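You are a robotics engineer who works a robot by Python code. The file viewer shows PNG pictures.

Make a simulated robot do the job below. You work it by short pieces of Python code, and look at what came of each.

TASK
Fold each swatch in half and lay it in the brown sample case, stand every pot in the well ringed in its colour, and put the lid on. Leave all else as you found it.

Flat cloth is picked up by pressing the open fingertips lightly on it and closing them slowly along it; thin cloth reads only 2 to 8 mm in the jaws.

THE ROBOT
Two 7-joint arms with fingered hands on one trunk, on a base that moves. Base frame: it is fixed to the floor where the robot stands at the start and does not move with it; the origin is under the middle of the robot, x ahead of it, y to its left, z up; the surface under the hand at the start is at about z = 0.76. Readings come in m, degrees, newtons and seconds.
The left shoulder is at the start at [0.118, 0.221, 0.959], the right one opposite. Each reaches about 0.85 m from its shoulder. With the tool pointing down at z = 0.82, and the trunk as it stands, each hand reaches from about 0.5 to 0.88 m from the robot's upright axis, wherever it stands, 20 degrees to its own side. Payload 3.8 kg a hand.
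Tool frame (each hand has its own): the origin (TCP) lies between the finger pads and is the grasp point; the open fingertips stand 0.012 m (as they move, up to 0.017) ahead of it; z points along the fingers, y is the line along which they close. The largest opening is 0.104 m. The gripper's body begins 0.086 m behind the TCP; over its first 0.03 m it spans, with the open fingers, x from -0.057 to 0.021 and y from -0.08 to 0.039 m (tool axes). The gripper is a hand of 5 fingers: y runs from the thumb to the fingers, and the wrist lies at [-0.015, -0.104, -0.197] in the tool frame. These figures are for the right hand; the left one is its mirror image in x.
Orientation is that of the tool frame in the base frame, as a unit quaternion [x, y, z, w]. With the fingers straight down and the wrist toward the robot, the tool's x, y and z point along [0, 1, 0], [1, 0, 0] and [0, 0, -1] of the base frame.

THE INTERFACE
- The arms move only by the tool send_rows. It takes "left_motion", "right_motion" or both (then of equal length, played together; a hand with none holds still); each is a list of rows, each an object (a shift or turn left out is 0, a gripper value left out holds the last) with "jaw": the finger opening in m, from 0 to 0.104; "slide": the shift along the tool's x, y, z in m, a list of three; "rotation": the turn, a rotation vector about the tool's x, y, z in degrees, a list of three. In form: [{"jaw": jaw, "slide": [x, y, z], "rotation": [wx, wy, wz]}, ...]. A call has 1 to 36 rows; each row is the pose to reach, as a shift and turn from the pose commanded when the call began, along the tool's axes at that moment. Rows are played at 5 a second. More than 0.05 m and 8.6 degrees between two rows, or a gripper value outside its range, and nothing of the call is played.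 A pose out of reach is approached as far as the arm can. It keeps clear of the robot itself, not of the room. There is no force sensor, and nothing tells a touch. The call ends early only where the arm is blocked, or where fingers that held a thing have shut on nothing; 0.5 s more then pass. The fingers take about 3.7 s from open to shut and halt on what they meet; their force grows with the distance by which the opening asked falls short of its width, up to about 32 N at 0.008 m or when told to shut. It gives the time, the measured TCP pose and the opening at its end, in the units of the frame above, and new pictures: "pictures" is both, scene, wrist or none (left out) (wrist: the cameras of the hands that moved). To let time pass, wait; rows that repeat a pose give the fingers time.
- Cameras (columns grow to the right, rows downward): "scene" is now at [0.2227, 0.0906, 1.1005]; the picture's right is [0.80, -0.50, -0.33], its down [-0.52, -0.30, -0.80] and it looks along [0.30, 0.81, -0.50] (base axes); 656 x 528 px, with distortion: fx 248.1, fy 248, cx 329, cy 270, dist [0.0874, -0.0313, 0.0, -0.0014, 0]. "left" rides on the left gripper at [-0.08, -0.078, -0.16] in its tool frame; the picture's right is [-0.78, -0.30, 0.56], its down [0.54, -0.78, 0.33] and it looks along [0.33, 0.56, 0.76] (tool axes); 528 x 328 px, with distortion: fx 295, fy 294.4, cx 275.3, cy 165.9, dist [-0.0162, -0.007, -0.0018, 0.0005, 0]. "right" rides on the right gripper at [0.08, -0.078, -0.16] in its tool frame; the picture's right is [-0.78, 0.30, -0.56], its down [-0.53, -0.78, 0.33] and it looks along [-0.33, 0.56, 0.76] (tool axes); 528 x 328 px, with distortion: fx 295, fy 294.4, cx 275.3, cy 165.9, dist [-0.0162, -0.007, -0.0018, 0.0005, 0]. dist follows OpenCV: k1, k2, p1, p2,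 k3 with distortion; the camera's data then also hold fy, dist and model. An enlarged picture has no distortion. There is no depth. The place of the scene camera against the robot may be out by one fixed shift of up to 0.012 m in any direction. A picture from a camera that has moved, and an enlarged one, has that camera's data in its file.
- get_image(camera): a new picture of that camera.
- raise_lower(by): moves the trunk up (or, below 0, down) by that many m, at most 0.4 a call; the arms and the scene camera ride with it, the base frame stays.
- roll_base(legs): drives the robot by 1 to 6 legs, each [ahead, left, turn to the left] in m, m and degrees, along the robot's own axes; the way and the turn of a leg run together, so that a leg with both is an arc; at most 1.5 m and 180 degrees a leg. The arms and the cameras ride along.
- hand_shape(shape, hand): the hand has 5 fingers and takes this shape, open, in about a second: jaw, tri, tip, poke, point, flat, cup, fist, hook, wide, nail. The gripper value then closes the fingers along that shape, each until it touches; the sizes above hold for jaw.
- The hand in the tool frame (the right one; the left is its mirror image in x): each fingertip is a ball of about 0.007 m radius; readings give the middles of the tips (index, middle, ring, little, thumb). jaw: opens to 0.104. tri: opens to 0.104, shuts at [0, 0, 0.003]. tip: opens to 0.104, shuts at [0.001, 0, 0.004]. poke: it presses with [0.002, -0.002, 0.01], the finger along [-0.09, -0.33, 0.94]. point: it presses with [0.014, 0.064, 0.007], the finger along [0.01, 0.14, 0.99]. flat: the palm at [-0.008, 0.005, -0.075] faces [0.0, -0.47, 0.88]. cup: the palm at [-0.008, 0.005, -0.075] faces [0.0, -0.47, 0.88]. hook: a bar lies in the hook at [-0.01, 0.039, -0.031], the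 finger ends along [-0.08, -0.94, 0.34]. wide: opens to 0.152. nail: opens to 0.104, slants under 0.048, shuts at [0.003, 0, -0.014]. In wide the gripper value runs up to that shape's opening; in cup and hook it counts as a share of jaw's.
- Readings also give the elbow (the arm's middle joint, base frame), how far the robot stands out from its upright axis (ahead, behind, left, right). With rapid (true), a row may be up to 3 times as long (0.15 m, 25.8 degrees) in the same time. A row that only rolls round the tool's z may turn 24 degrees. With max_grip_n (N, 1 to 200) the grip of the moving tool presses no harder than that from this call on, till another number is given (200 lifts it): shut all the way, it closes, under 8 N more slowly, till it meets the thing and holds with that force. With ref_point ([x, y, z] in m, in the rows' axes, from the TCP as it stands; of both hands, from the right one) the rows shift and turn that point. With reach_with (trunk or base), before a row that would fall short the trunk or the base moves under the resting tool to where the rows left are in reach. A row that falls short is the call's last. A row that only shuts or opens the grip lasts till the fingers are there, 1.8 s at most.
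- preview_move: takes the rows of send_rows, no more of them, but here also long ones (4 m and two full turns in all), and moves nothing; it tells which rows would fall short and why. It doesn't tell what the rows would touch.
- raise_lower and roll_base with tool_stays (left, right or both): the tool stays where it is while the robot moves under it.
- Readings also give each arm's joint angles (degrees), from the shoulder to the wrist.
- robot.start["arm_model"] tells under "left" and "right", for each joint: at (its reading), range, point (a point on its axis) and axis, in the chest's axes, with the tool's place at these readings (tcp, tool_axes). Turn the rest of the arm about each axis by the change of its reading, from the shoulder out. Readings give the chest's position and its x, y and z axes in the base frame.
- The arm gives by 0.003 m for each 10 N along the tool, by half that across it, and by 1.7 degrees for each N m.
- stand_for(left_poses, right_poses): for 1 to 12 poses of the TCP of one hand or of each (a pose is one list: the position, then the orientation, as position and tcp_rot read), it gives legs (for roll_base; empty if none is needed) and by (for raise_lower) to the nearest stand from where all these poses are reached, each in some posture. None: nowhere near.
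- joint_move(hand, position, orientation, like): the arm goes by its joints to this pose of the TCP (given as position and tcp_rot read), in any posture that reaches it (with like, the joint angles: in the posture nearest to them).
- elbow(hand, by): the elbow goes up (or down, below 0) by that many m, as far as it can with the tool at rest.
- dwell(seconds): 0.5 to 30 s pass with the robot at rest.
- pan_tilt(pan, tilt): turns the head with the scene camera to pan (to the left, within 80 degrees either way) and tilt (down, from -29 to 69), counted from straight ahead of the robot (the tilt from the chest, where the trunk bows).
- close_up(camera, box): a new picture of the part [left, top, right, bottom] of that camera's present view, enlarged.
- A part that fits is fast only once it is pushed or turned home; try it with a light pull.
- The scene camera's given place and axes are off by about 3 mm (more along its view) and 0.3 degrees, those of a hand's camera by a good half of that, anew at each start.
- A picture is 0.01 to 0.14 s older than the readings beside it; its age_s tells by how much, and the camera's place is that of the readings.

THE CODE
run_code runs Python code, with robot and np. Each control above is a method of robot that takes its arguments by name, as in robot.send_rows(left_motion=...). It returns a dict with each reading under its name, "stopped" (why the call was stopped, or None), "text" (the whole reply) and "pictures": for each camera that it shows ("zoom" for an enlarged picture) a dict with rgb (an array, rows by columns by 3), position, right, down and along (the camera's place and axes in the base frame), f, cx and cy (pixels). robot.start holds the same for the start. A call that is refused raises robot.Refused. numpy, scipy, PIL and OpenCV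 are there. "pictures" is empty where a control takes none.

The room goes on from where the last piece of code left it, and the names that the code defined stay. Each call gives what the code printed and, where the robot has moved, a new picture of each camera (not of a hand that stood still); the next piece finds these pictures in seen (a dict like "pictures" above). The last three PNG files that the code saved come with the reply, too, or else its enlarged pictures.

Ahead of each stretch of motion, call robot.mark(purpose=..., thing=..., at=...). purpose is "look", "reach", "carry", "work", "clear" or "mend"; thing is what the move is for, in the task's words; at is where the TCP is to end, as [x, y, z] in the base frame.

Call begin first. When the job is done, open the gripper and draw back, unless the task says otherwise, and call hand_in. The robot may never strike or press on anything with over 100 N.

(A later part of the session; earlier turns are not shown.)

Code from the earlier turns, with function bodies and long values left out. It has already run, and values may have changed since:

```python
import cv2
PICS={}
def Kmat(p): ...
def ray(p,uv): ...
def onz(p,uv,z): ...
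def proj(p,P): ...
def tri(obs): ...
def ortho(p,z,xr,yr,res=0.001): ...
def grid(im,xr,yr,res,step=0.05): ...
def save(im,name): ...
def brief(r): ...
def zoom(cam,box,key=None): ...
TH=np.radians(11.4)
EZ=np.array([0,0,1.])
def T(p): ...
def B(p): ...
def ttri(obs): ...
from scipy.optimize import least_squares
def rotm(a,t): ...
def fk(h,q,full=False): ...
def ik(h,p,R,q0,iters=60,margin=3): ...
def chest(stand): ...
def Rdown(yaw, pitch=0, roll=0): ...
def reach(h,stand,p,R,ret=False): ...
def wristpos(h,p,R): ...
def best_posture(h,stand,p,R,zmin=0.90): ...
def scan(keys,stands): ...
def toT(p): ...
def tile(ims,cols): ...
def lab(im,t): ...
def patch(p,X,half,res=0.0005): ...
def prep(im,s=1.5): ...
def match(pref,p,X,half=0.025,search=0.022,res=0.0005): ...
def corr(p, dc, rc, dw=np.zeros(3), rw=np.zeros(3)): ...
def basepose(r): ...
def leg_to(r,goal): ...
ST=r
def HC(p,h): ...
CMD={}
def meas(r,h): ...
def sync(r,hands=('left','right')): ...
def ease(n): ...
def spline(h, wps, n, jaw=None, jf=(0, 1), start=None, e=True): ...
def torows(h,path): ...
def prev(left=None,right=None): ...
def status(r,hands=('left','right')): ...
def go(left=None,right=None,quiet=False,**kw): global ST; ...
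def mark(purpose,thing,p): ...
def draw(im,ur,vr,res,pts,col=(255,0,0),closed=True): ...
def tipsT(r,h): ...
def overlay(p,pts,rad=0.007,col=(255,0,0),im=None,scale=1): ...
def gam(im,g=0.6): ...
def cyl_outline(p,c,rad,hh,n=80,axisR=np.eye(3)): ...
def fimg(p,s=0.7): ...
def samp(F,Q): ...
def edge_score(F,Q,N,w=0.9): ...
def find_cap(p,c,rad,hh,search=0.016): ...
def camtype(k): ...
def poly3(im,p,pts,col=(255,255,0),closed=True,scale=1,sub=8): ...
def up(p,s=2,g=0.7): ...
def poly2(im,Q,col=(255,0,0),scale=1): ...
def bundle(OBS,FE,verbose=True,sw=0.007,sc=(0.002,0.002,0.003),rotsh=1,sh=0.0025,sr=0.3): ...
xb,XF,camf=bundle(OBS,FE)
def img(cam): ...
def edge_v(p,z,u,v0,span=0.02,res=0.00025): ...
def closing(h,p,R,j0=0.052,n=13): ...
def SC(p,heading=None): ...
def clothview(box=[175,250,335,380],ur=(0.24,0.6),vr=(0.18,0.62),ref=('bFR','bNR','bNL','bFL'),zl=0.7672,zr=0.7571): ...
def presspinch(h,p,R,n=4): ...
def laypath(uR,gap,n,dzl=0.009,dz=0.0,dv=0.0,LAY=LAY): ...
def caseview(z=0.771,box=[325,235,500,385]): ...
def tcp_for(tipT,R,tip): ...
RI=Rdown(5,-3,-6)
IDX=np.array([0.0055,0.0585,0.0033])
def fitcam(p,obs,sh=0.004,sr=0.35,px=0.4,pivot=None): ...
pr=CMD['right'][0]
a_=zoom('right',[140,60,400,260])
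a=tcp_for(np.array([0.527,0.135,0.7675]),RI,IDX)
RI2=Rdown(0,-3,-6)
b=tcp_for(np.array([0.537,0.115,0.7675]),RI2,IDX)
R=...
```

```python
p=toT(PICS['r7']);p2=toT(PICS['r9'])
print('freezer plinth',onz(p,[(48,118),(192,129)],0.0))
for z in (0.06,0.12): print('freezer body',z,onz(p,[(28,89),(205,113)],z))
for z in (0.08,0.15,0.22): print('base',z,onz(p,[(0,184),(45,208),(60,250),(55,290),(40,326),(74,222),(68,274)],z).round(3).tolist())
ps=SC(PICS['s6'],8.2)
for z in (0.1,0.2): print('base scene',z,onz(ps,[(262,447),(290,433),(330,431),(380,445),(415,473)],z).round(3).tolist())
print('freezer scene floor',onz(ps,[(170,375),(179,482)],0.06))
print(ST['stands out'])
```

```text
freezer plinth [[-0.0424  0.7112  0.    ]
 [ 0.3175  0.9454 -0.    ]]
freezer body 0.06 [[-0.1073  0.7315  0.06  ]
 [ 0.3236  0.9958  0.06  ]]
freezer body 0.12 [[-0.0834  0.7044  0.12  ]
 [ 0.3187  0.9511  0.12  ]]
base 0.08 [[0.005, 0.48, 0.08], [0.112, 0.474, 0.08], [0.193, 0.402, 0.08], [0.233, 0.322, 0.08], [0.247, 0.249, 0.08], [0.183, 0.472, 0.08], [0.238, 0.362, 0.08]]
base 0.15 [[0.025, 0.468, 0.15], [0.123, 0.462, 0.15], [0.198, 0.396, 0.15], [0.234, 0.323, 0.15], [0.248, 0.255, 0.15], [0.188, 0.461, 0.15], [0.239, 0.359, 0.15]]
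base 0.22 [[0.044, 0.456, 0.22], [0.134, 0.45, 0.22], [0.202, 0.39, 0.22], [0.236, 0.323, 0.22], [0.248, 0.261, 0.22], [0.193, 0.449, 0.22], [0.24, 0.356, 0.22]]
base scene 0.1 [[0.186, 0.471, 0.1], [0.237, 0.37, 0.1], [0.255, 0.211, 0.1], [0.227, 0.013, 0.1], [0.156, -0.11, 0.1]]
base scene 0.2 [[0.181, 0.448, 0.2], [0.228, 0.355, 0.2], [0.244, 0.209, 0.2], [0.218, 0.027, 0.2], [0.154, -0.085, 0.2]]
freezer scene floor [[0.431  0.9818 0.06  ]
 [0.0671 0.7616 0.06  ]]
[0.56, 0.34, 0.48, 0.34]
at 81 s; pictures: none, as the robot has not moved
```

```python
for stand in [(0.03,0.335,20,1.195),(0.03,0.335,16,1.195),(0.03,0.345,14,1.195),(0.03,0.335,16,1.15)]:
    print(stand)
    for nm,h,pp,R in [('Lor','left',[0.50,0.665,0.778],Rdown(-90)),('Ror','right',[0.338,0.665,0.768],Rdown(90)),('LorUp','left',[0.50,0.64,0.92],Rdown(-90)),('RorUp','right',[0.338,0.64,0.91],Rdown(90)),('greypull0','left',[0.54,0.665,0.778],Rdown(0)),('greypull-90','left',[0.60,0.665,0.778],Rdown(-90)),('greypullR','right',[0.60,0.60,0.768],Rdown(45))]:
        print('  ',nm,round(reach(h,stand,pp,R)[0],3),best_posture(h,stand,pp,R))
p=SC(zoom('scene',[55,195,255,365]))
ur=(0.26,0.88);vr=(0.5,0.84);res=0.0007
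save(grid(gam(ortho(p,0.761,ur,vr,res),0.8),ur,vr,res,0.05),'o1.png')
```

```text
(0.03, 0.335, 20, 1.195)
   Lor 0.607 (35, array([  70.,   21.,  -77.,   37.,  110.,  -79., -103.]), array([0.21, 0.72, 1.08]))
   Ror 0.522 (25, array([  71.,    2., -101.,   77.,   58.,  -38.,   17.]), array([0.38, 0.25, 1.07]))
   LorUp 0.563 (29, array([ 78.,  31., -72.,  62., 110., -86., -83.]), array([0.19, 0.76, 1.12]))
   RorUp 0.457 (34, array([ 78.,  11., -86.,  97.,  62., -57.,  18.]), array([0.41, 0.21, 1.1 ]))
   greypull0 0.511 (62, array([ 67.,  39., -85.,  81.,  48., -42.,  36.]), array([0.14, 0.78, 1.08]))
   greypull-90 0.695 None
   greypullR 0.591 (27, array([ 70.,   4., -88.,  48.,  50., -41.,  33.]), array([0.39, 0.24, 1.07]))
(0.03, 0.335, 16, 1.195)
   Lor 0.593 (38, array([  69.,   30.,  -77.,   47.,  112.,  -77., -100.]), array([0.2 , 0.74, 1.08]))
   Ror 0.534 (21, array([ 56.,  -2., -84.,  73.,  50., -48.,   1.]), array([0.33, 0.23, 1.01]))
   LorUp 0.548 (31, array([ 77.,  39., -72.,  68., 111., -84., -81.]), array([0.19, 0.78, 1.12]))
   RorUp 0.469 (29, array([ 80.,   6., -89.,  93.,  65., -54.,  16.]), array([0.4 , 0.21, 1.11]))
   greypull0 0.497 (59, array([ 46.,  40., -56.,  85.,  39., -51.,  25.]), array([0.12, 0.77, 1.02]))
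   greypull-90 0.681 None
   greypullR 0.605 (19, array([ 70.,  -4., -88.,  39.,  54., -39.,  26.]), array([0.36, 0.25, 1.07]))
(0.03, 0.345, 14, 1.195)
   Lor 0.582 (41, array([ 68.,  35., -78.,  53., 113., -74., -97.]), array([0.2 , 0.76, 1.08]))
   Ror 0.532 (21, array([ 56.,  -2., -84.,  74.,  50., -49.,  -0.]), array([0.33, 0.24, 1.01]))
   LorUp 0.537 (33, array([ 76.,  42., -72.,  72., 111., -82., -79.]), array([0.19, 0.79, 1.12]))
   RorUp 0.467 (29, array([ 78.,   6., -87.,  94.,  64., -56.,  14.]), array([0.39, 0.21, 1.1 ]))
   greypull0 0.488 (56, array([ 44.,  42., -55.,  88.,  38., -51.,  28.]), array([0.12, 0.78, 1.02]))
   greypull-90 0.67 None
   greypullR 0.605 (18, array([ 70.,  -5., -88.,  39.,  55., -38.,  24.]), array([0.36, 0.26, 1.07]))
(0.03, 0.335, 16, 1.15)
   Lor 0.561 (38, array([ 73.,  39., -75.,  62., 111., -77., -91.]), array([0.19, 0.78, 1.04]))
   Ror 0.505 (23, array([ 75.,   0., -96.,  83.,  57., -46.,  16.]), array([0.39, 0.24, 1.02]))
   LorUp 0.527 (28, array([ 82.,  42., -68.,  75., 111., -87., -75.]), array([0.19, 0.79, 1.09]))
   RorUp 0.452 (29, array([ 86.,   6., -84.,  98.,  66., -61.,  19.]), array([0.42, 0.21, 1.08]))
   greypull0 0.463 (49, array([ 50.,  44., -53.,  95.,  41., -57.,  28.]), array([0.12, 0.79, 0.99]))
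   greypull-90 0.651 None
   greypullR 0.574 (27, array([ 76.,   4., -85.,  57.,  49., -48.,  34.]), array([0.4 , 0.22, 1.03]))
at 81 s; pictures: o1.png
```

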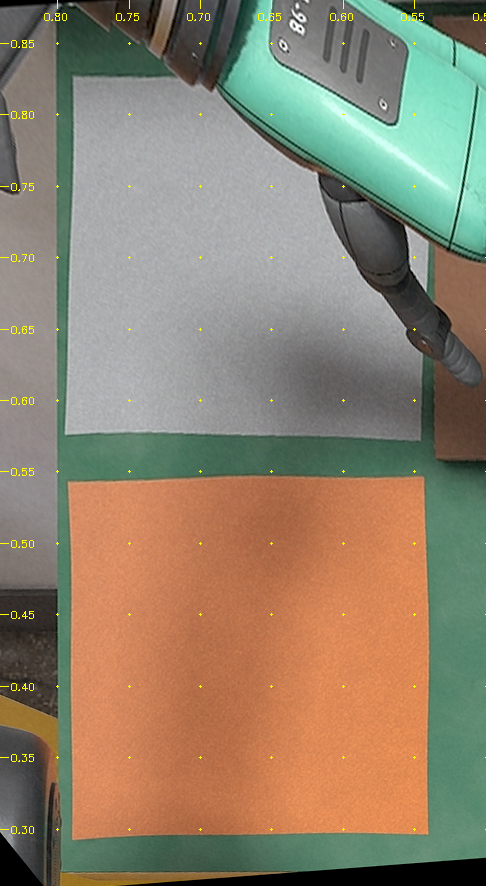

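```python
def onplane(p,uv,a,n):
    D=ray(p,uv);t=((np.array(a)-p['position'])@n)/(D@n);return p['position']+D*t[:,None]
n=np.cross([0.431,0.264,0],[0,0,1.]);n/=np.linalg.norm(n)
print(onplane(camf('z3cart') if False else SC(PICS['z3cart'],-0.1),[(108,30),(85,12),(103,42)],[-0.107,0.7315,0],n))
print(onplane(SC(PICS['s0'],-0.1),[(222,229),(226,234)],[-0.107,0.7315,0],n))
print(onplane(SC(PICS['s2'],-0.1),[(257,302)],[-0.107,0.7315,0],n))
```

```text
[[0.5013 1.1041 0.7963]
 [0.5024 1.1048 0.8375]
 [0.4777 1.0896 0.7924]]
[[0.4903 1.0974 0.8649]
 [0.4935 1.0993 0.8399]]
[[0.5017 1.1043 0.7736]]
at 81 s; pictures: none, as the robot has not moved
```

```python
def roll(goal):
    global ST
    r=robot.roll_base(legs=[leg_to(ST,goal)]);ST=r;sync(r);status(r);return r
S1=(0.03,0.34,15)
mark('reach','orange swatch',[0.437,0.688,0.90])
r=roll(S1)
```

```text
t 83.5 stopped None []
left p [0.4354 0.6902 0.9001] err mm [0. 0. 0.] rot err [0. 0. 0.] w 0.0589 q [41.6, 40.0, -23.6, 86.0, 84.9, -98.0, -72.8] elb [0.12 0.78 1.02]
   tips [[-0.0059, 0.0368, 0.0042], [0.0109, 0.0369, 0.0036], [0.0276, 0.0381, 0.0], [0.0438, 0.0388, -0.0118], [-0.0004, -0.0379, 0.003]]
right p [0.3249 0.5794 0.9   ] err mm [0. 0. 0.] rot err [0. 0. 0.] w 0.0608 q [76.2, 17.2, -89.0, 109.3, 56.7, -57.1, 24.5] elb [0.4  0.15 1.1 ]
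   tips [[0.0063, 0.0368, 0.0039], [-0.0106, 0.0366, 0.0042], [-0.0271, 0.0377, -0.0002], [-0.0429, 0.0401, -0.0119], [0.0007, -0.0382, 0.0037]]
chest [0.0277 0.3402 1.196 ] base [ 0.0269  0.341  15.    ]
at 83 s; pictures: scene, right, left
```

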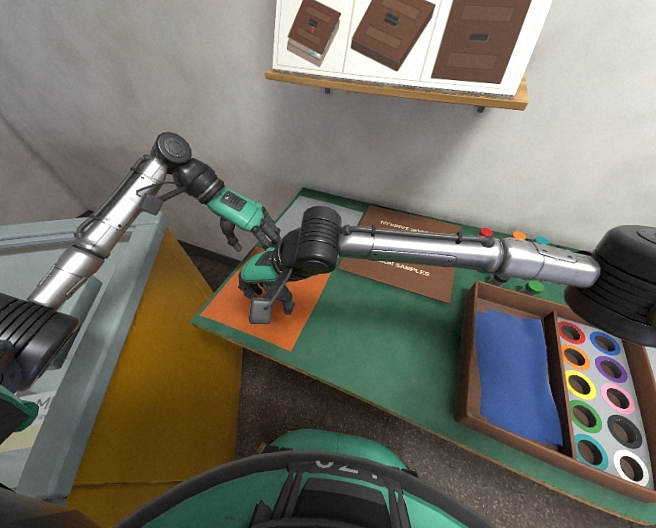

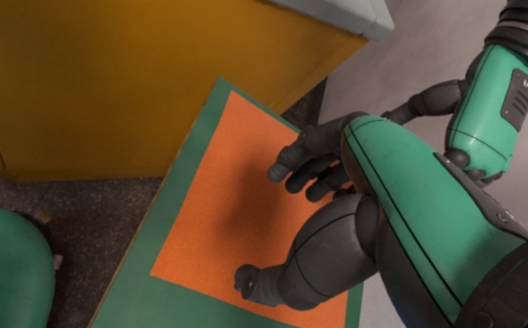

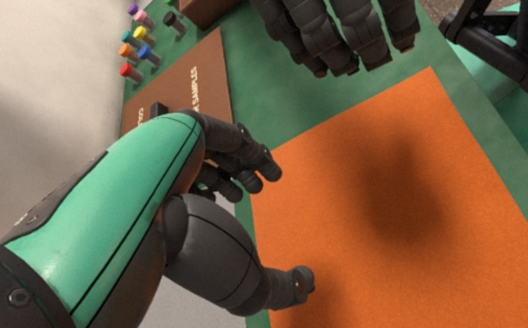

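```python
OR=[np.array([u,v,0.761]) for u,v in [(0.2965,0.541),(0.294,0.7895),(0.5435,0.792),(0.546,0.5435)]]
def edgefit(p,poly,z=0.761,pivot=None,use=None,search=0.016,sh=0.005,sr=0.3,extra=[]):
    # finds the swatch's edges near the model polygon in a camera's picture and fits the camera's offset
    poly=np.array(poly);F=fimg(p);H,W=F.shape[:2];pts=[];cen=poly.mean(0)
    for i in range(len(poly)):
        a,b=poly[i],poly[(i+1)%len(poly)];t=(b-a)/np.linalg.norm(b-a);n=np.cross(t,EZ);n*=np.sign(n@(a-cen))
        for s in np.linspace(0.06,0.94,16):
            X=a+(b-a)*s;d=np.arange(-search,search,0.00025);Q=proj(p,X+d[:,None]*n)
            if Q.min()<2 or Q[:,0].max()>W-3 or Q[:,1].max()>H-3: continue
            c=samp(F,Q);f=use(c)
            if not(f[:8].min()>0.6 and f[-8:].max()<0.4): continue
            k=np.argmax(f<0.5);dd=d[k-1]+0.00025*(f[k-1]-0.5)/(f[k-1]-f[k])
            if f[k+10:].max(initial=0)>0.5: continue
            g=samp(F,proj(p,X+(dd+0.004)*n))[0]
            if not(g[1]>g[0]*1.08 and g[1]>g[2]*1.02): continue
            pts.append((proj(p,X+dd*n)[0],X,n))
    uv=np.array([q[0] for q in pts]);X=np.array([q[1] for q in pts]);N=np.array([q[2] for q in pts])
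    pv=p['position'] if pivot is None else pivot
    def cam(x): return corr(p,np.zeros(3),np.zeros(3),x[:3]+np.cross(x[3:],p['position']-pv),x[3:])
    def rs(x): return ((onz(cam(x),uv,z)-X)*N).sum(1)
    def res(x):
        o=[rs(x)/0.0015,x[:3]/sh,x[3:]/np.radians(sr)]
        if extra: o.append(((proj(cam(x),[e[0] for e in extra])-[e[1] for e in extra])/0.5).ravel())
        return np.concatenate(o)
    S=least_squares(res,np.zeros(6),x_scale=0.001,loss='soft_l1');sd=np.sqrt(np.diag(np.linalg.inv(S.jac.T@S.jac)))
    print(len(pts),'pts; offset mm',(S.x[:3]*1000).round(1),'sd',(sd[:3]*1000).round(1),'rot',np.degrees(S.x[3:]).round(2),'rms',(rs(S.x).std()*1000).round(1))
    return cam(S.x),S.x
def is_orange(c): return np.clip(0.5+((c[:,0]-c[:,1])/(c[:,0]+c[:,1]+1)-0.06)*3,0,1)
PICS['l11']=seen['left'];PICS['r11']=seen['right']
pl_,xl=edgefit(HC(seen['left'],'l'),OR,pivot=meas(ST,'left')[0],use=is_orange)
pr_,xr_=edgefit(HC(seen['right'],'r'),OR,pivot=meas(ST,'right')[0],use=is_orange)
zs=SC(zoom('scene',[180,230,350,365]))
ps_,xs=edgefit(zs,OR,use=is_orange,sh=0.003,sr=0.1)
p=HC(PICS['l11'],'l');obs=[]
for n in ('red','blue','black','orange','yellow','teal'):
    uv,sc=find_cap(pl_,XF['c_'+n],0.0157,0.0112,0.012)
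    if uv is not None: obs.append((XF['c_'+n],uv));print(n,sc,uv-proj(pl_,XF['c_'+n])[0])
pl_,xl=edgefit(p,OR,pivot=meas(ST,'left')[0],use=is_orange,extra=obs)
```

```text
28 pts; offset mm [-3.3  2.5 -8.1] sd [1.9 1.5 1.2] rot [0.08 0.43 0.71] rms 0.7
23 pts; offset mm [1.  1.7 0.5] sd [0.8 1.  1.9] rot [ 0.05 -0.02 -0.22] rms 0.6
32 pts; offset mm [-4.3  2.   0.7] sd [1.3 1.3 2.4] rot [0.03 0.01 0.03] rms 0.7
red 6.905346870422363 [ 0.6284 -0.2738]
blue 6.44417667388916 [ 0.5955 -0.5521]
black 7.824548244476318 [ 0.2237 -0.4308]
orange 6.659943580627441 [ 0.8791 -0.9475]
yellow 8.469705581665039 [ 0.1995 -0.6109]
teal 6.916712760925293 [ 0.748 -0.252]
28 pts; offset mm [-4.   2.2 -8.2] sd [1.  1.1 1.1] rot [0.14 0.25 0.89] rms 0.7
at 83 s; pictures: 140_zoom.png
```

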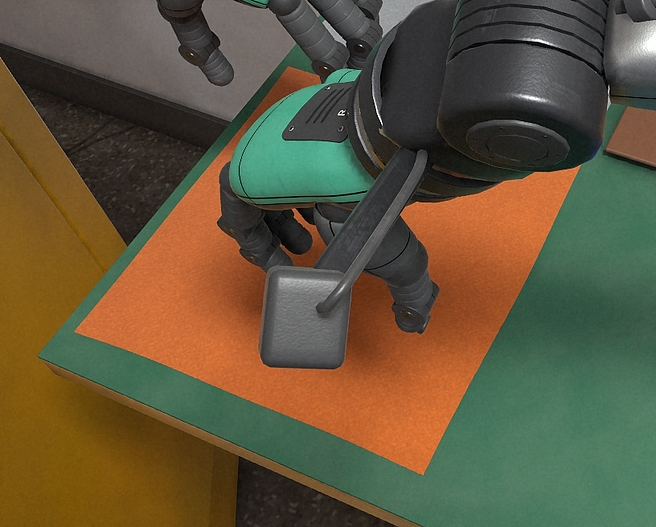

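```python
RL=Rdown(-89.5,1.0);RR_=Rdown(90.5,0.5)
pL=np.array([0.503,0.665,0.79]);pR=np.array([0.334,0.664,0.78])
mark('reach','orange swatch',pL)
CMD['left'][2]=0.06;CMD['right'][2]=0.06
L=spline('left',[(pL+[-0.01,0.004,0.04],RL),(pL,RL)],10)
R=spline('right',[(pR+[0,-0.015,0.04],RR_),(pR,RR_)],10)
r=go(L,R,max_grip_n=14)
pl_,xl=edgefit(HC(seen['left'] if False else img('left'),'l'),OR,pivot=meas(ST,'left')[0],use=is_orange)
pr_,xr_=edgefit(HC(img('right'),'r'),OR,pivot=meas(ST,'right')[0],use=is_orange)
zs=SC(zoom('scene',[180,230,350,365]));ps_,xs=edgefit(zs,OR,use=is_orange,sh=0.003,sr=0.1)
save(overlay(ps_,np.r_[tipsT(ST,'left')+[-0.004,0.002,-0.008],tipsT(ST,'right')+[0.001,0.0017,0.0005]],im=gam(zs['rgb'],0.6)),'o1.png')
```

```text
t 85.9 stopped None [("left joints allow a turn about the tool's z of", [20.0, -120.0]), ("right joints allow a turn about the tool's z of", [80.0, -50.0])]
left p [0.5029 0.665  0.7894] err mm [-0.1  0.  -0.6] rot err [-0.  -0.1  0.2] w 0.0589 q [52.6, 22.9, -33.9, 50.4, 76.7, -91.5, -96.3] elb [0.19 0.72 1.02]
   tips [[-0.0059, 0.0368, 0.0042], [0.0109, 0.0369, 0.0036], [0.0276, 0.0381, 0.0], [0.0438, 0.0388, -0.0118], [-0.0004, -0.0379, 0.003]]
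right p [0.3351 0.6642 0.7795] err mm [ 1.1  0.2 -0.5] rot err [-0.   0.2 -0.1] w 0.0608 q [67.0, -1.0, -95.5, 76.5, 57.5, -42.0, 9.1] elb [0.36 0.24 1.05]
   tips [[0.0063, 0.0368, 0.0039], [-0.0106, 0.0366, 0.0042], [-0.0271, 0.0377, -0.0002], [-0.0429, 0.0401, -0.0119], [0.0007, -0.0382, 0.0037]]
chest [0.0279 0.341  1.1955] base [ 0.0269  0.3409 15.    ]
5 pts; offset mm [-6.3  1.2 -9.2] sd [3.5 4.8 4.3] rot [0.02 0.04 0.01] rms 0.8
14 pts; offset mm [ 1.6 -2.7 -3.4] sd [1.  4.8 4.1] rot [ 0.02  0.01 -0.31] rms 0.7
27 pts; offset mm [-3.5  2.6 -1.1] sd [1.3 1.3 2.2] rot [0.01 0.02 0.04] rms 0.7
at 86 s; pictures: scene, right, left, o1.png
```

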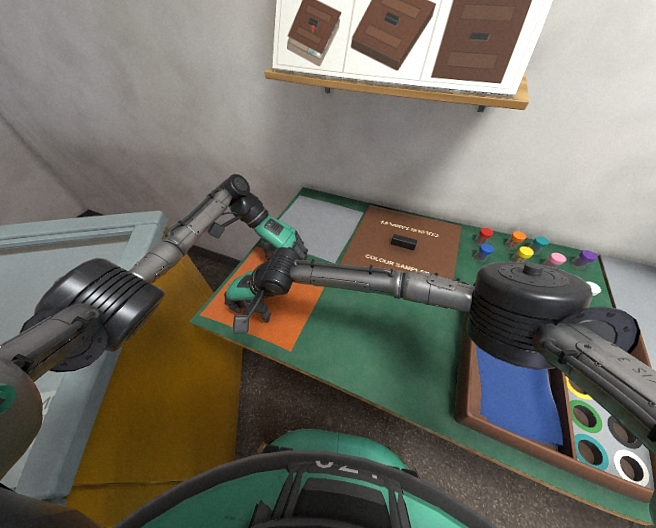

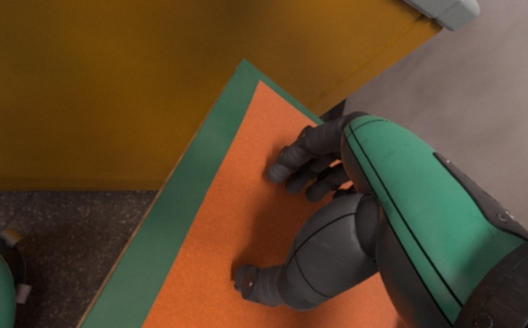

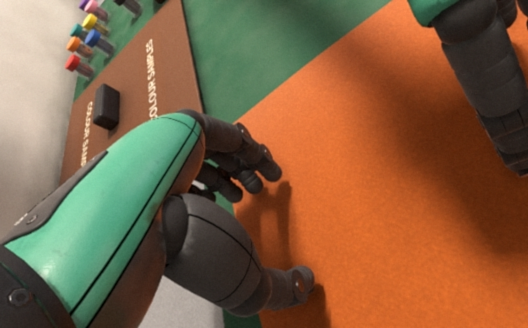

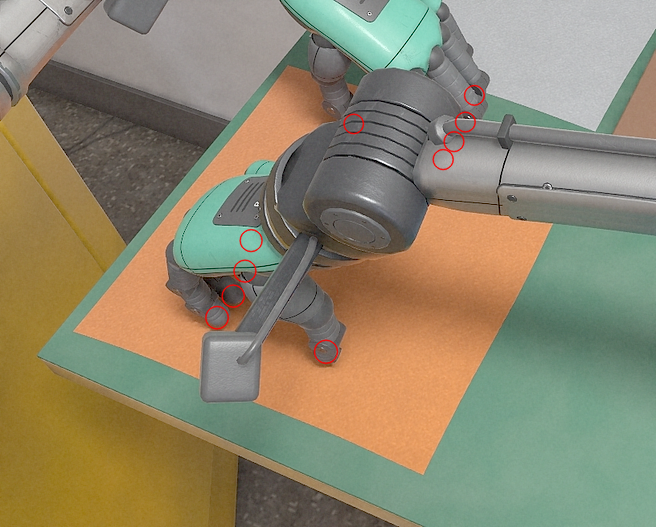

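```python
r=go(presspinch('left',[0.503,0.665,0.775],RL,n=2),presspinch('right',[0.333,0.664,0.7655],RR_,n=2),max_grip_n=14)
def SC(p,heading=None):
    # the scene camera's fixed shift, with a share that turns with the robot as found at the second stand
    return corr(toT(p),xb[3:6],xb[6:9],rotm(EZ,np.radians(8.2)-TH)@xb[0:3])
clothview([180,230,350,365],(0.24,0.6),(0.45,0.88),OR)
```

```text
t 90.1 stopped stopped in row 5 (right hand): the held thing left the tool; the commanded pose is now the measured one [("left joints allow a turn about the tool's z of", [20.0, -110.0]), ("right joints allow a turn about the tool's z of", [70.0, -50.0]), ('stopped in row 5 (right hand)', 'the held thing left the tool; the commanded pose is now the measured one')]
left p [0.5037 0.6637 0.7782] err mm [ 0.7 -1.3  3.2] rot err [-0.2 -0.3  0.2] w 0.0076 q [52.7, 21.8, -34.0, 47.5, 76.5, -90.3, -98.4] elb [0.2  0.71 1.02]
   tips [[-0.0064, 0.0071, 0.0026], [0.0109, 0.003, 0.0014], [0.0285, 0.0056, 0.0012], [0.0414, 0.006, -0.0121], [-0.001, -0.0026, -0.0023]]
right p [0.3321 0.6646 0.7698] err mm [-0.9  0.6  4.3] rot err [-0.   0.2 -0.1] w 0.0 q [64.6, -1.5, -94.7, 74.9, 56.1, -41.9, 7.7] elb [0.35 0.24 1.04]
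   tips [[0.0079, 0.0002, 0.0042], [-0.0117, 0.0019, 0.0038], [-0.0264, -0.0005, 0.0002], [-0.0437, 0.0009, -0.0114], [0.0002, -0.0103, 0.0049]]
chest [0.0271 0.3407 1.196 ] base [ 0.0269  0.3409 15.    ]
at 91 s; pictures: scene, right, left, o1.png
```

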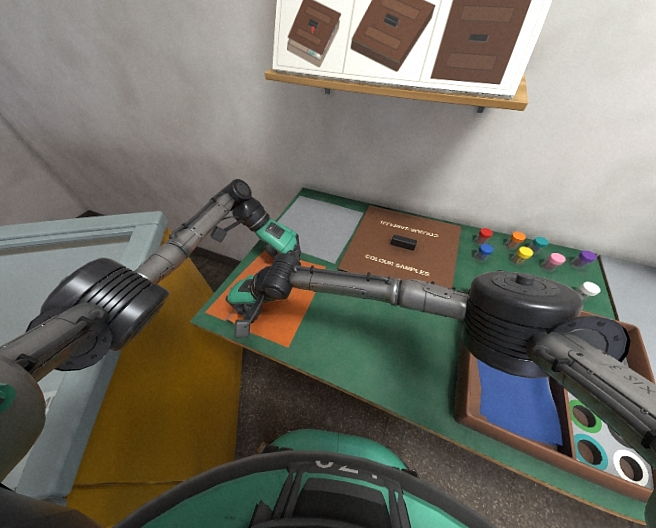

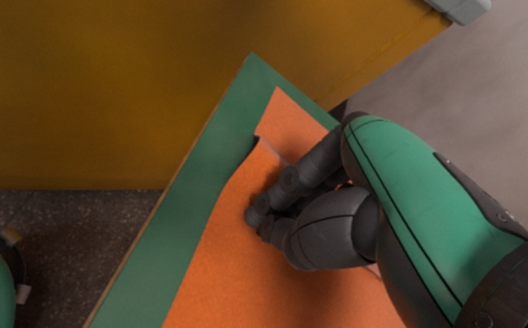

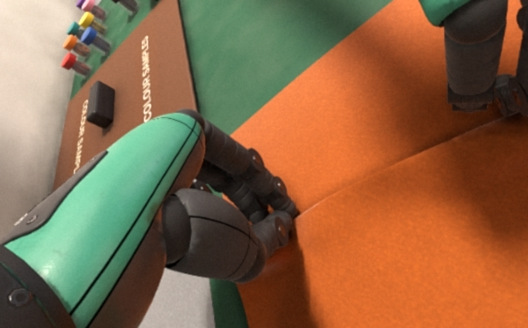

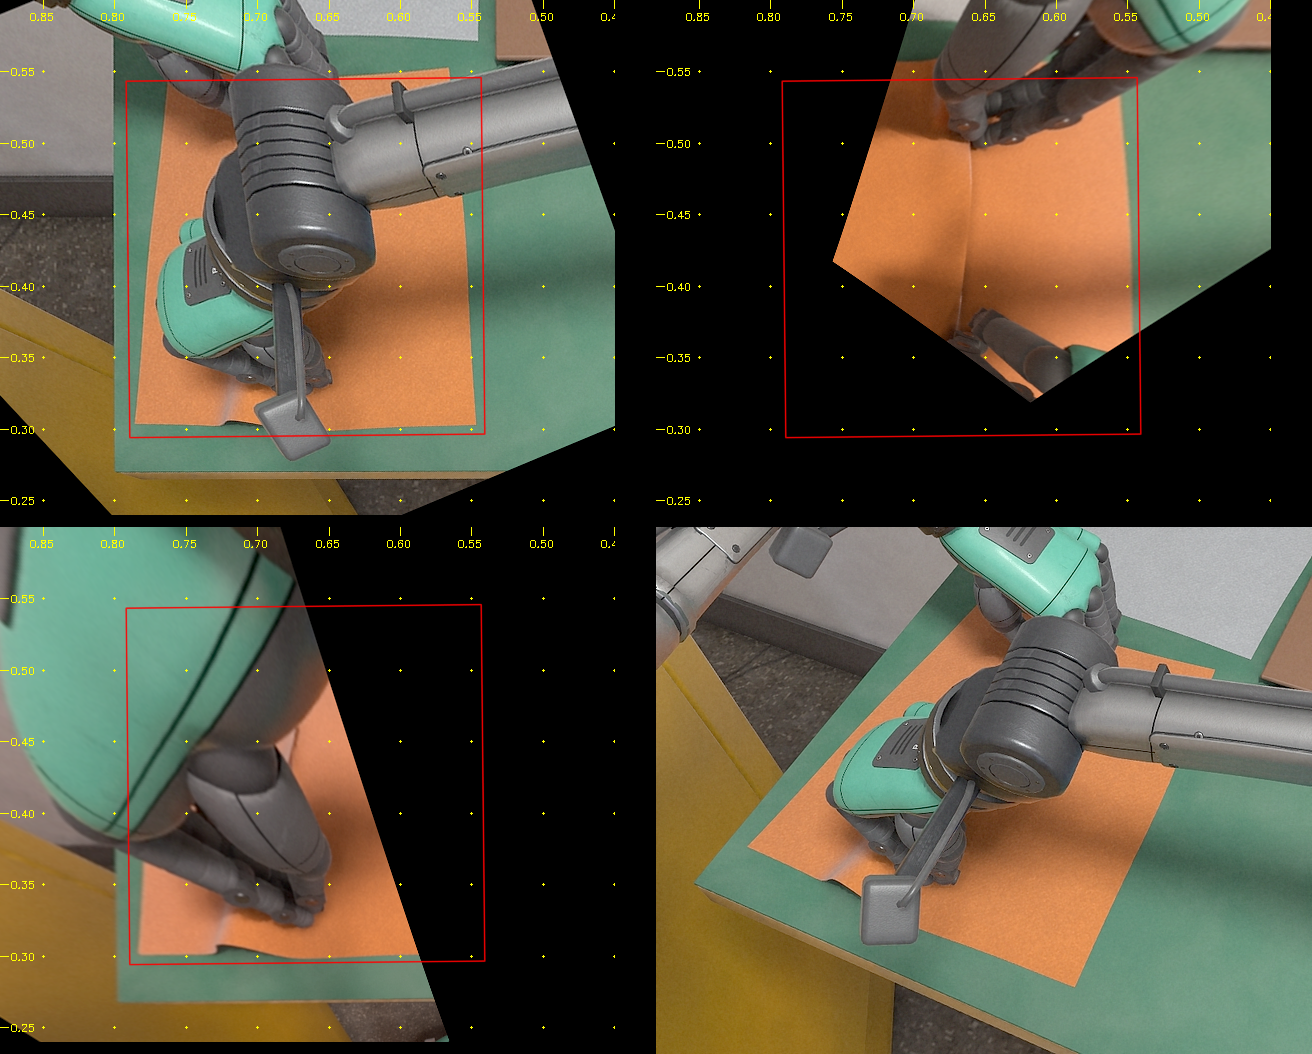

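```python
sync(ST);CMD['left'][2]=0.0;CMD['right'][2]=0.0
mark('mend','orange swatch',[0.336,0.665,0.79])
pl=CMD['left'][0];pr=CMD['right'][0]
L=spline('left',[(pl+[0,0,0.03],RL)],12)
R1=spline('right',[(pr+[0.003,0,0.02],RR_)],3)
R=R1+[[R1[-1][0],RR_,float(j)] for j in np.linspace(0.007,0.06,9)]
r=go(L,R)
clothview([180,230,350,365],(0.24,0.6),(0.45,0.88),OR)
```

```text
t 93.8 stopped None [("left joints allow a turn about the tool's z of", [30.0, -120.0]), ("right joints allow a turn about the tool's z of", [80.0, -60.0])]
left p [0.504  0.6643 0.8068] err mm [ 0.3  0.5 -1.4] rot err [-0.1 -0.3  0.2] w 0.0 q [52.7, 23.6, -33.1, 53.1, 77.0, -93.1, -94.3] elb [0.19 0.72 1.03]
   tips [[-0.0057, 0.0044, 0.0048], [0.0098, 0.002, 0.0038], [0.0281, 0.0034, 0.0], [0.0417, 0.0061, -0.0118], [-0.0006, -0.008, 0.003]]
right p [0.3351 0.6643 0.7876] err mm [ 0.  -0.3 -2.2] rot err [ 0.1  0.2 -0.1] w 0.0559 q [66.1, -0.6, -93.4, 77.4, 56.7, -43.9, 8.2] elb [0.36 0.23 1.05]
   tips [[0.0062, 0.0365, 0.0047], [-0.0113, 0.0359, 0.0041], [-0.0265, 0.0373, -0.0012], [-0.0431, 0.0386, -0.0124], [-0.0002, -0.0371, 0.0028]]
chest [0.0275 0.3412 1.1962] base [ 0.0269  0.3409 15.    ]
at 94 s; pictures: scene, right, left, o1.png
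```

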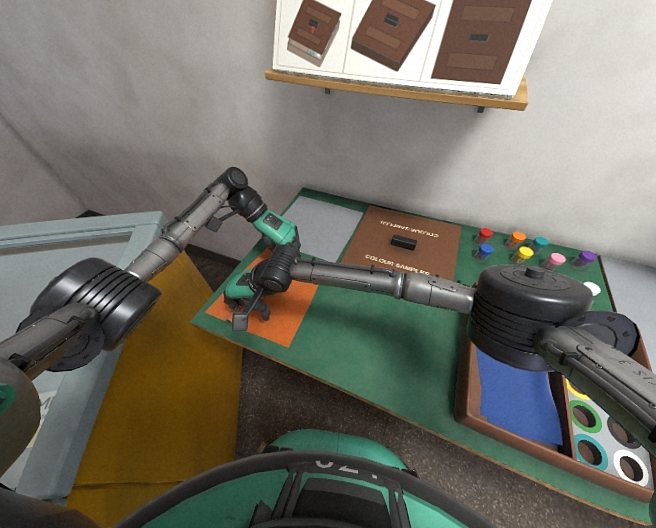

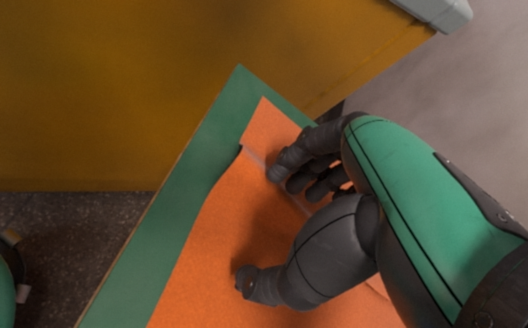

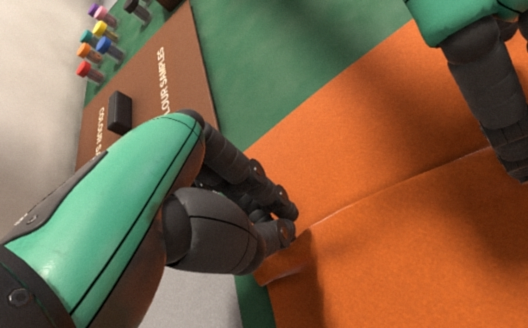

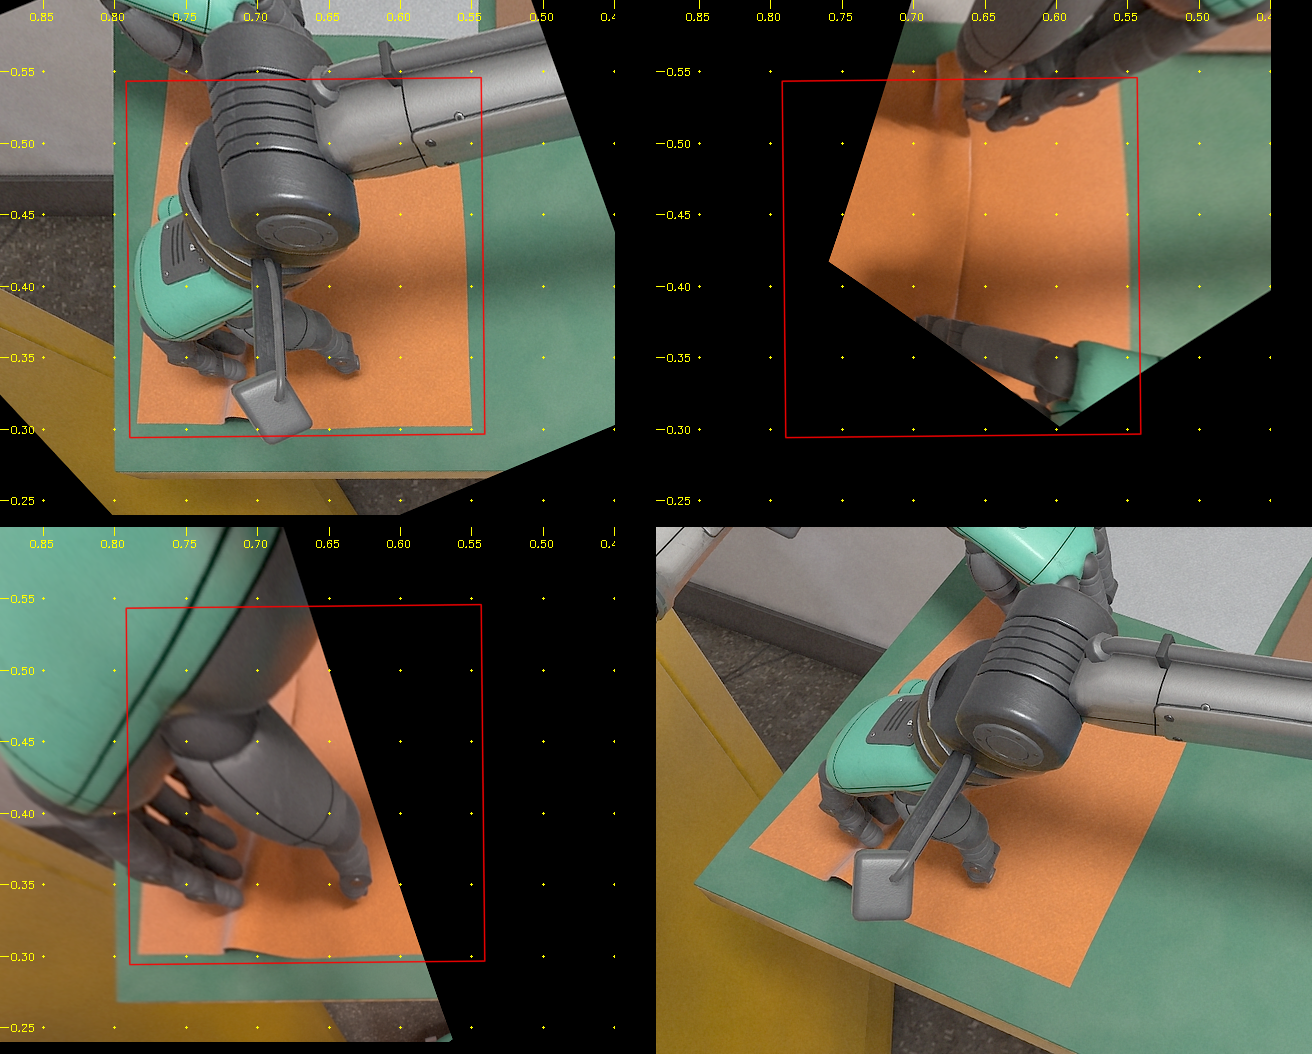

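```python
a=zoom('left',[220,170,380,310]);b=zoom('right',[190,110,330,230]);c=zoom('left',[330,110,528,250]);d=zoom('scene',[200,290,260,340])
save(tile([gam(x['rgb'],0.7) for x in (a,b,c,d)],2),'o1.png')
```

```text
at 94 s; pictures: o1.png
```

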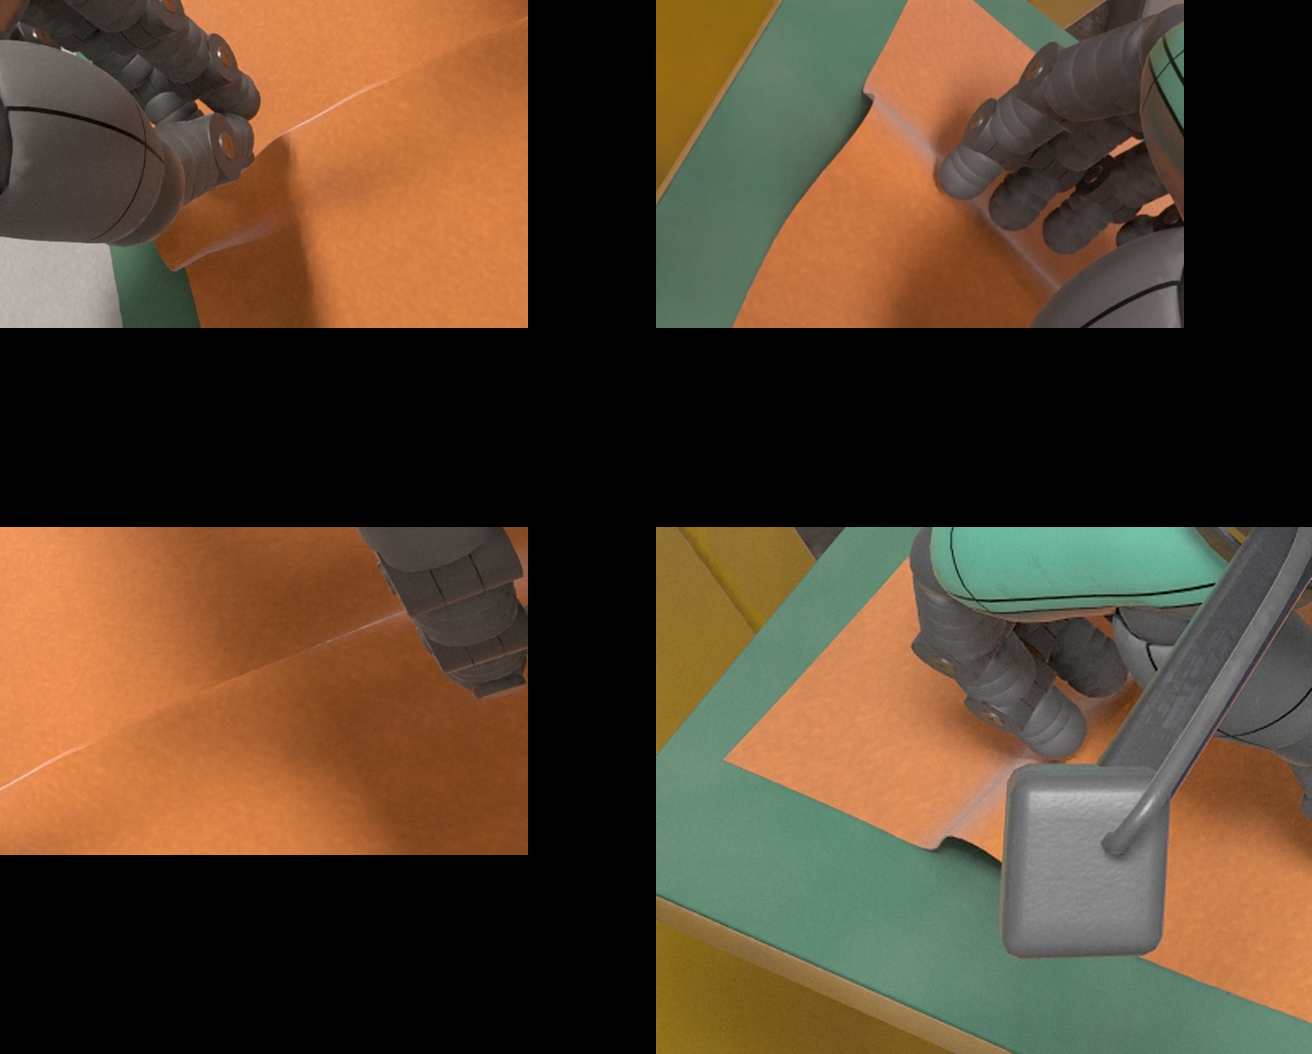

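```python
sync(ST);CMD['left'][2]=0.0;CMD['right'][2]=0.06
mark('mend','orange swatch',[0.503,0.671,0.7765])
p1=np.array([0.503,0.671,0.7765])
L=spline('left',[(p1+[0,0,0.012],RL)],8,jaw=0.044)
L+=spline('left',[(p1,RL)],3,start=L[-1])
L+=[[p1,RL,float(j)] for j in np.linspace(0.05,0.096,6)]
L+=spline('left',[(p1+[0,-0.005,0.012],RL)],3,start=L[-1])
r=go(L)
clothview([180,230,350,365],(0.24,0.6),(0.45,0.88),OR)
```

```text
t 99.8 stopped None [("left joints allow a turn about the tool's z of", [20.0, -110.0])]
left p [0.5025 0.666  0.7879] err mm [-0.5  0.  -0.6] rot err [ 0.1  0.5 -0.3] w 0.0951 q [53.1, 22.2, -33.6, 48.7, 76.0, -92.2, -97.2] elb [0.2  0.71 1.02]
   tips [[-0.0053, 0.0543, 0.0034], [0.0112, 0.055, 0.0043], [0.0279, 0.0551, 0.0002], [0.0428, 0.0541, -0.0166], [-0.0008, -0.0564, 0.0035]]
chest [0.0275 0.3411 1.1962] base [ 0.0269  0.3409 15.    ]
at 100 s; pictures: scene, left, o1.png
```

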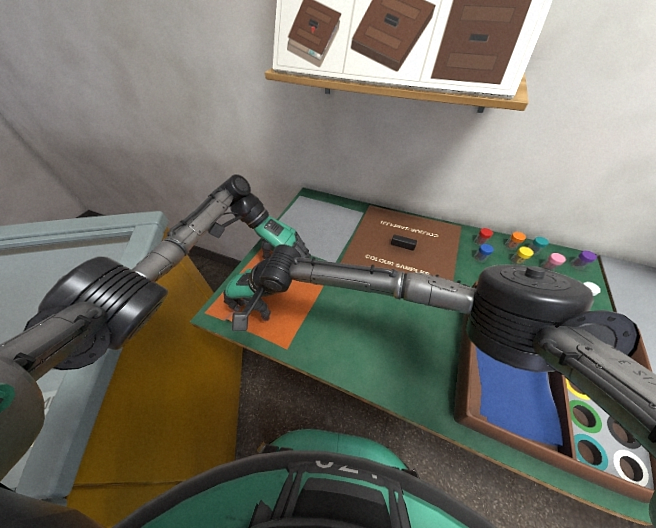

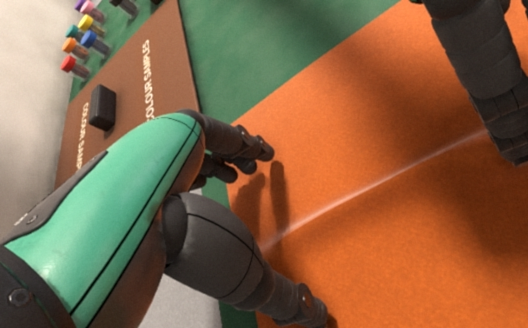

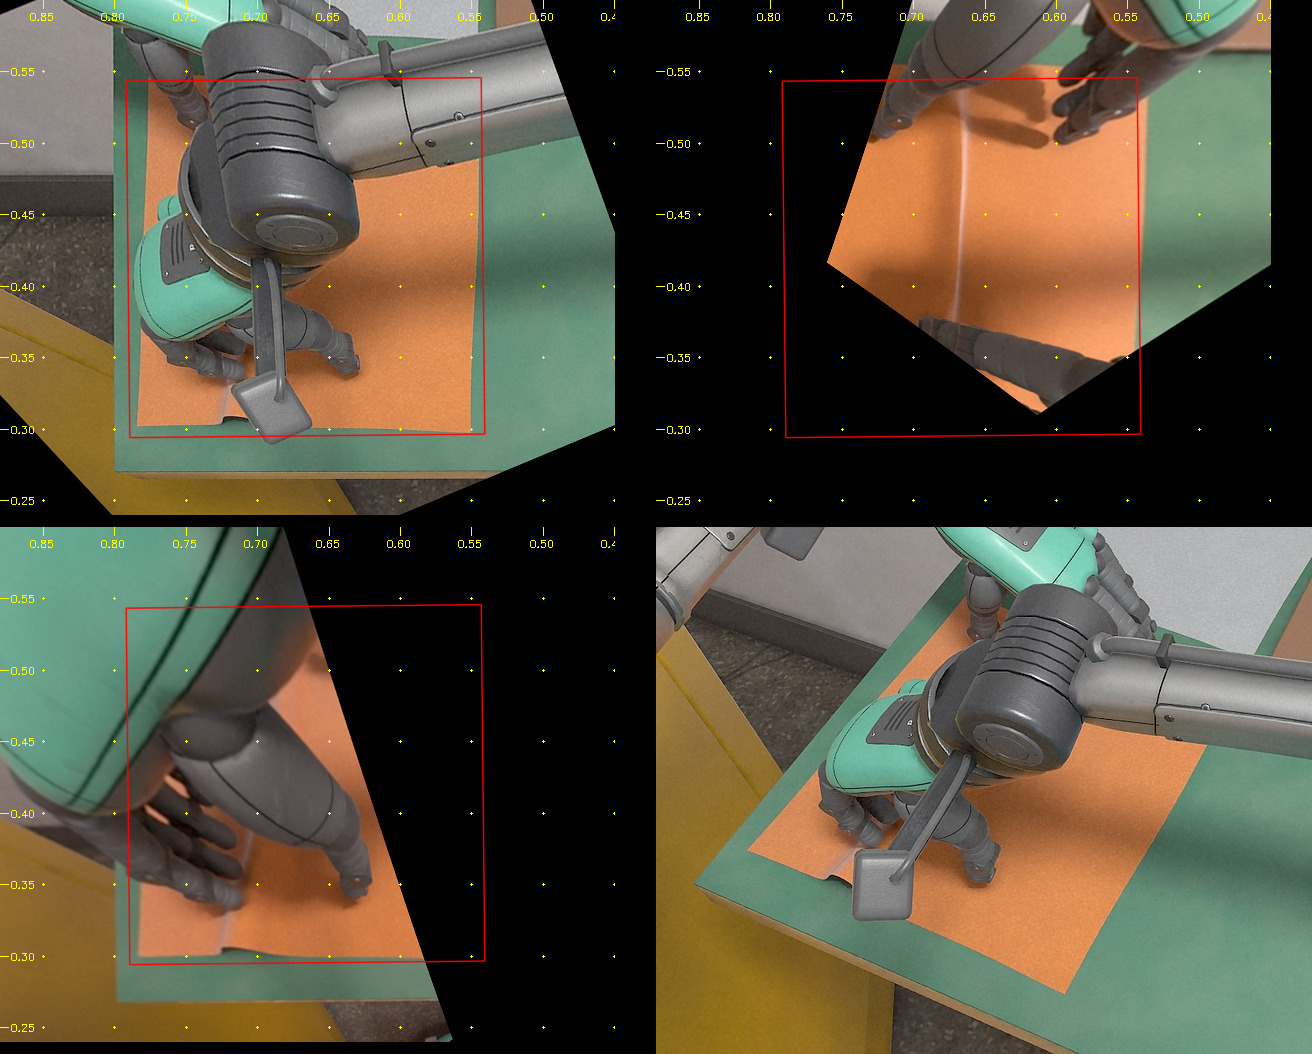

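```python
CMD['left'][0]=meas(ST,'left')[0]+[0,0,0.0003]
RR_=Rdown(90.5,-0.3)
p1=np.array([0.503,0.669,0.776]);p2=np.array([0.335,0.701,0.7665])
def spread(h,p,R,j0,j1,vend):
    A=spline(h,[(p+[0,0,0.013],R)],7,jaw=j0)
    A+=spline(h,[(p,R)],3,start=A[-1])
    A+=[[p,R,float(j)] for j in np.linspace(j0,j1,5)[1:]]
    A+=spline(h,[(p+[0,0,0.007],R),(np.array([p[0],vend,p[2]+0.014]),R)],4,start=A[-1])
    return A
r=go(spread('left',p1,RL,0.056,0.082,0.663),spread('right',p2,RR_,0.05,0.074,0.667))
clothview([180,230,350,365],(0.24,0.6),(0.45,0.88),OR)
```

```text
t 105.1 stopped None [("left joints allow a turn about the tool's z of", [20.0, -110.0]), ("right joints allow a turn about the tool's z of", [70.0, -50.0])]
left p [0.5033 0.6628 0.79  ] err mm [ 0.3 -0.2  0. ] rot err [ 0.1  0.5 -0.3] w 0.082 q [53.0, 22.1, -33.4, 49.6, 75.8, -92.4, -96.5] elb [0.2  0.71 1.02]
   tips [[-0.0059, 0.0465, 0.0037], [0.0108, 0.0481, 0.0041], [0.0279, 0.0473, 0.0005], [0.0425, 0.0478, -0.0149], [0.0, -0.0498, 0.0033]]
right p [0.3356 0.6675 0.7808] err mm [0.6 0.5 0.3] rot err [ 0.  -0.3 -0.1] w 0.0748 q [63.3, -2.0, -90.9, 75.2, 54.9, -45.9, 5.9] elb [0.35 0.24 1.04]
   tips [[0.0056, 0.0439, 0.0038], [-0.0107, 0.0438, 0.0046], [-0.0266, 0.0438, 0.0003], [-0.0416, 0.0425, -0.0131], [-0.0001, -0.045, 0.0036]]
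chest [0.0279 0.3408 1.1956] base [ 0.0269  0.3409 15.    ]
at 105 s; pictures: scene, right, left, o1.png
```

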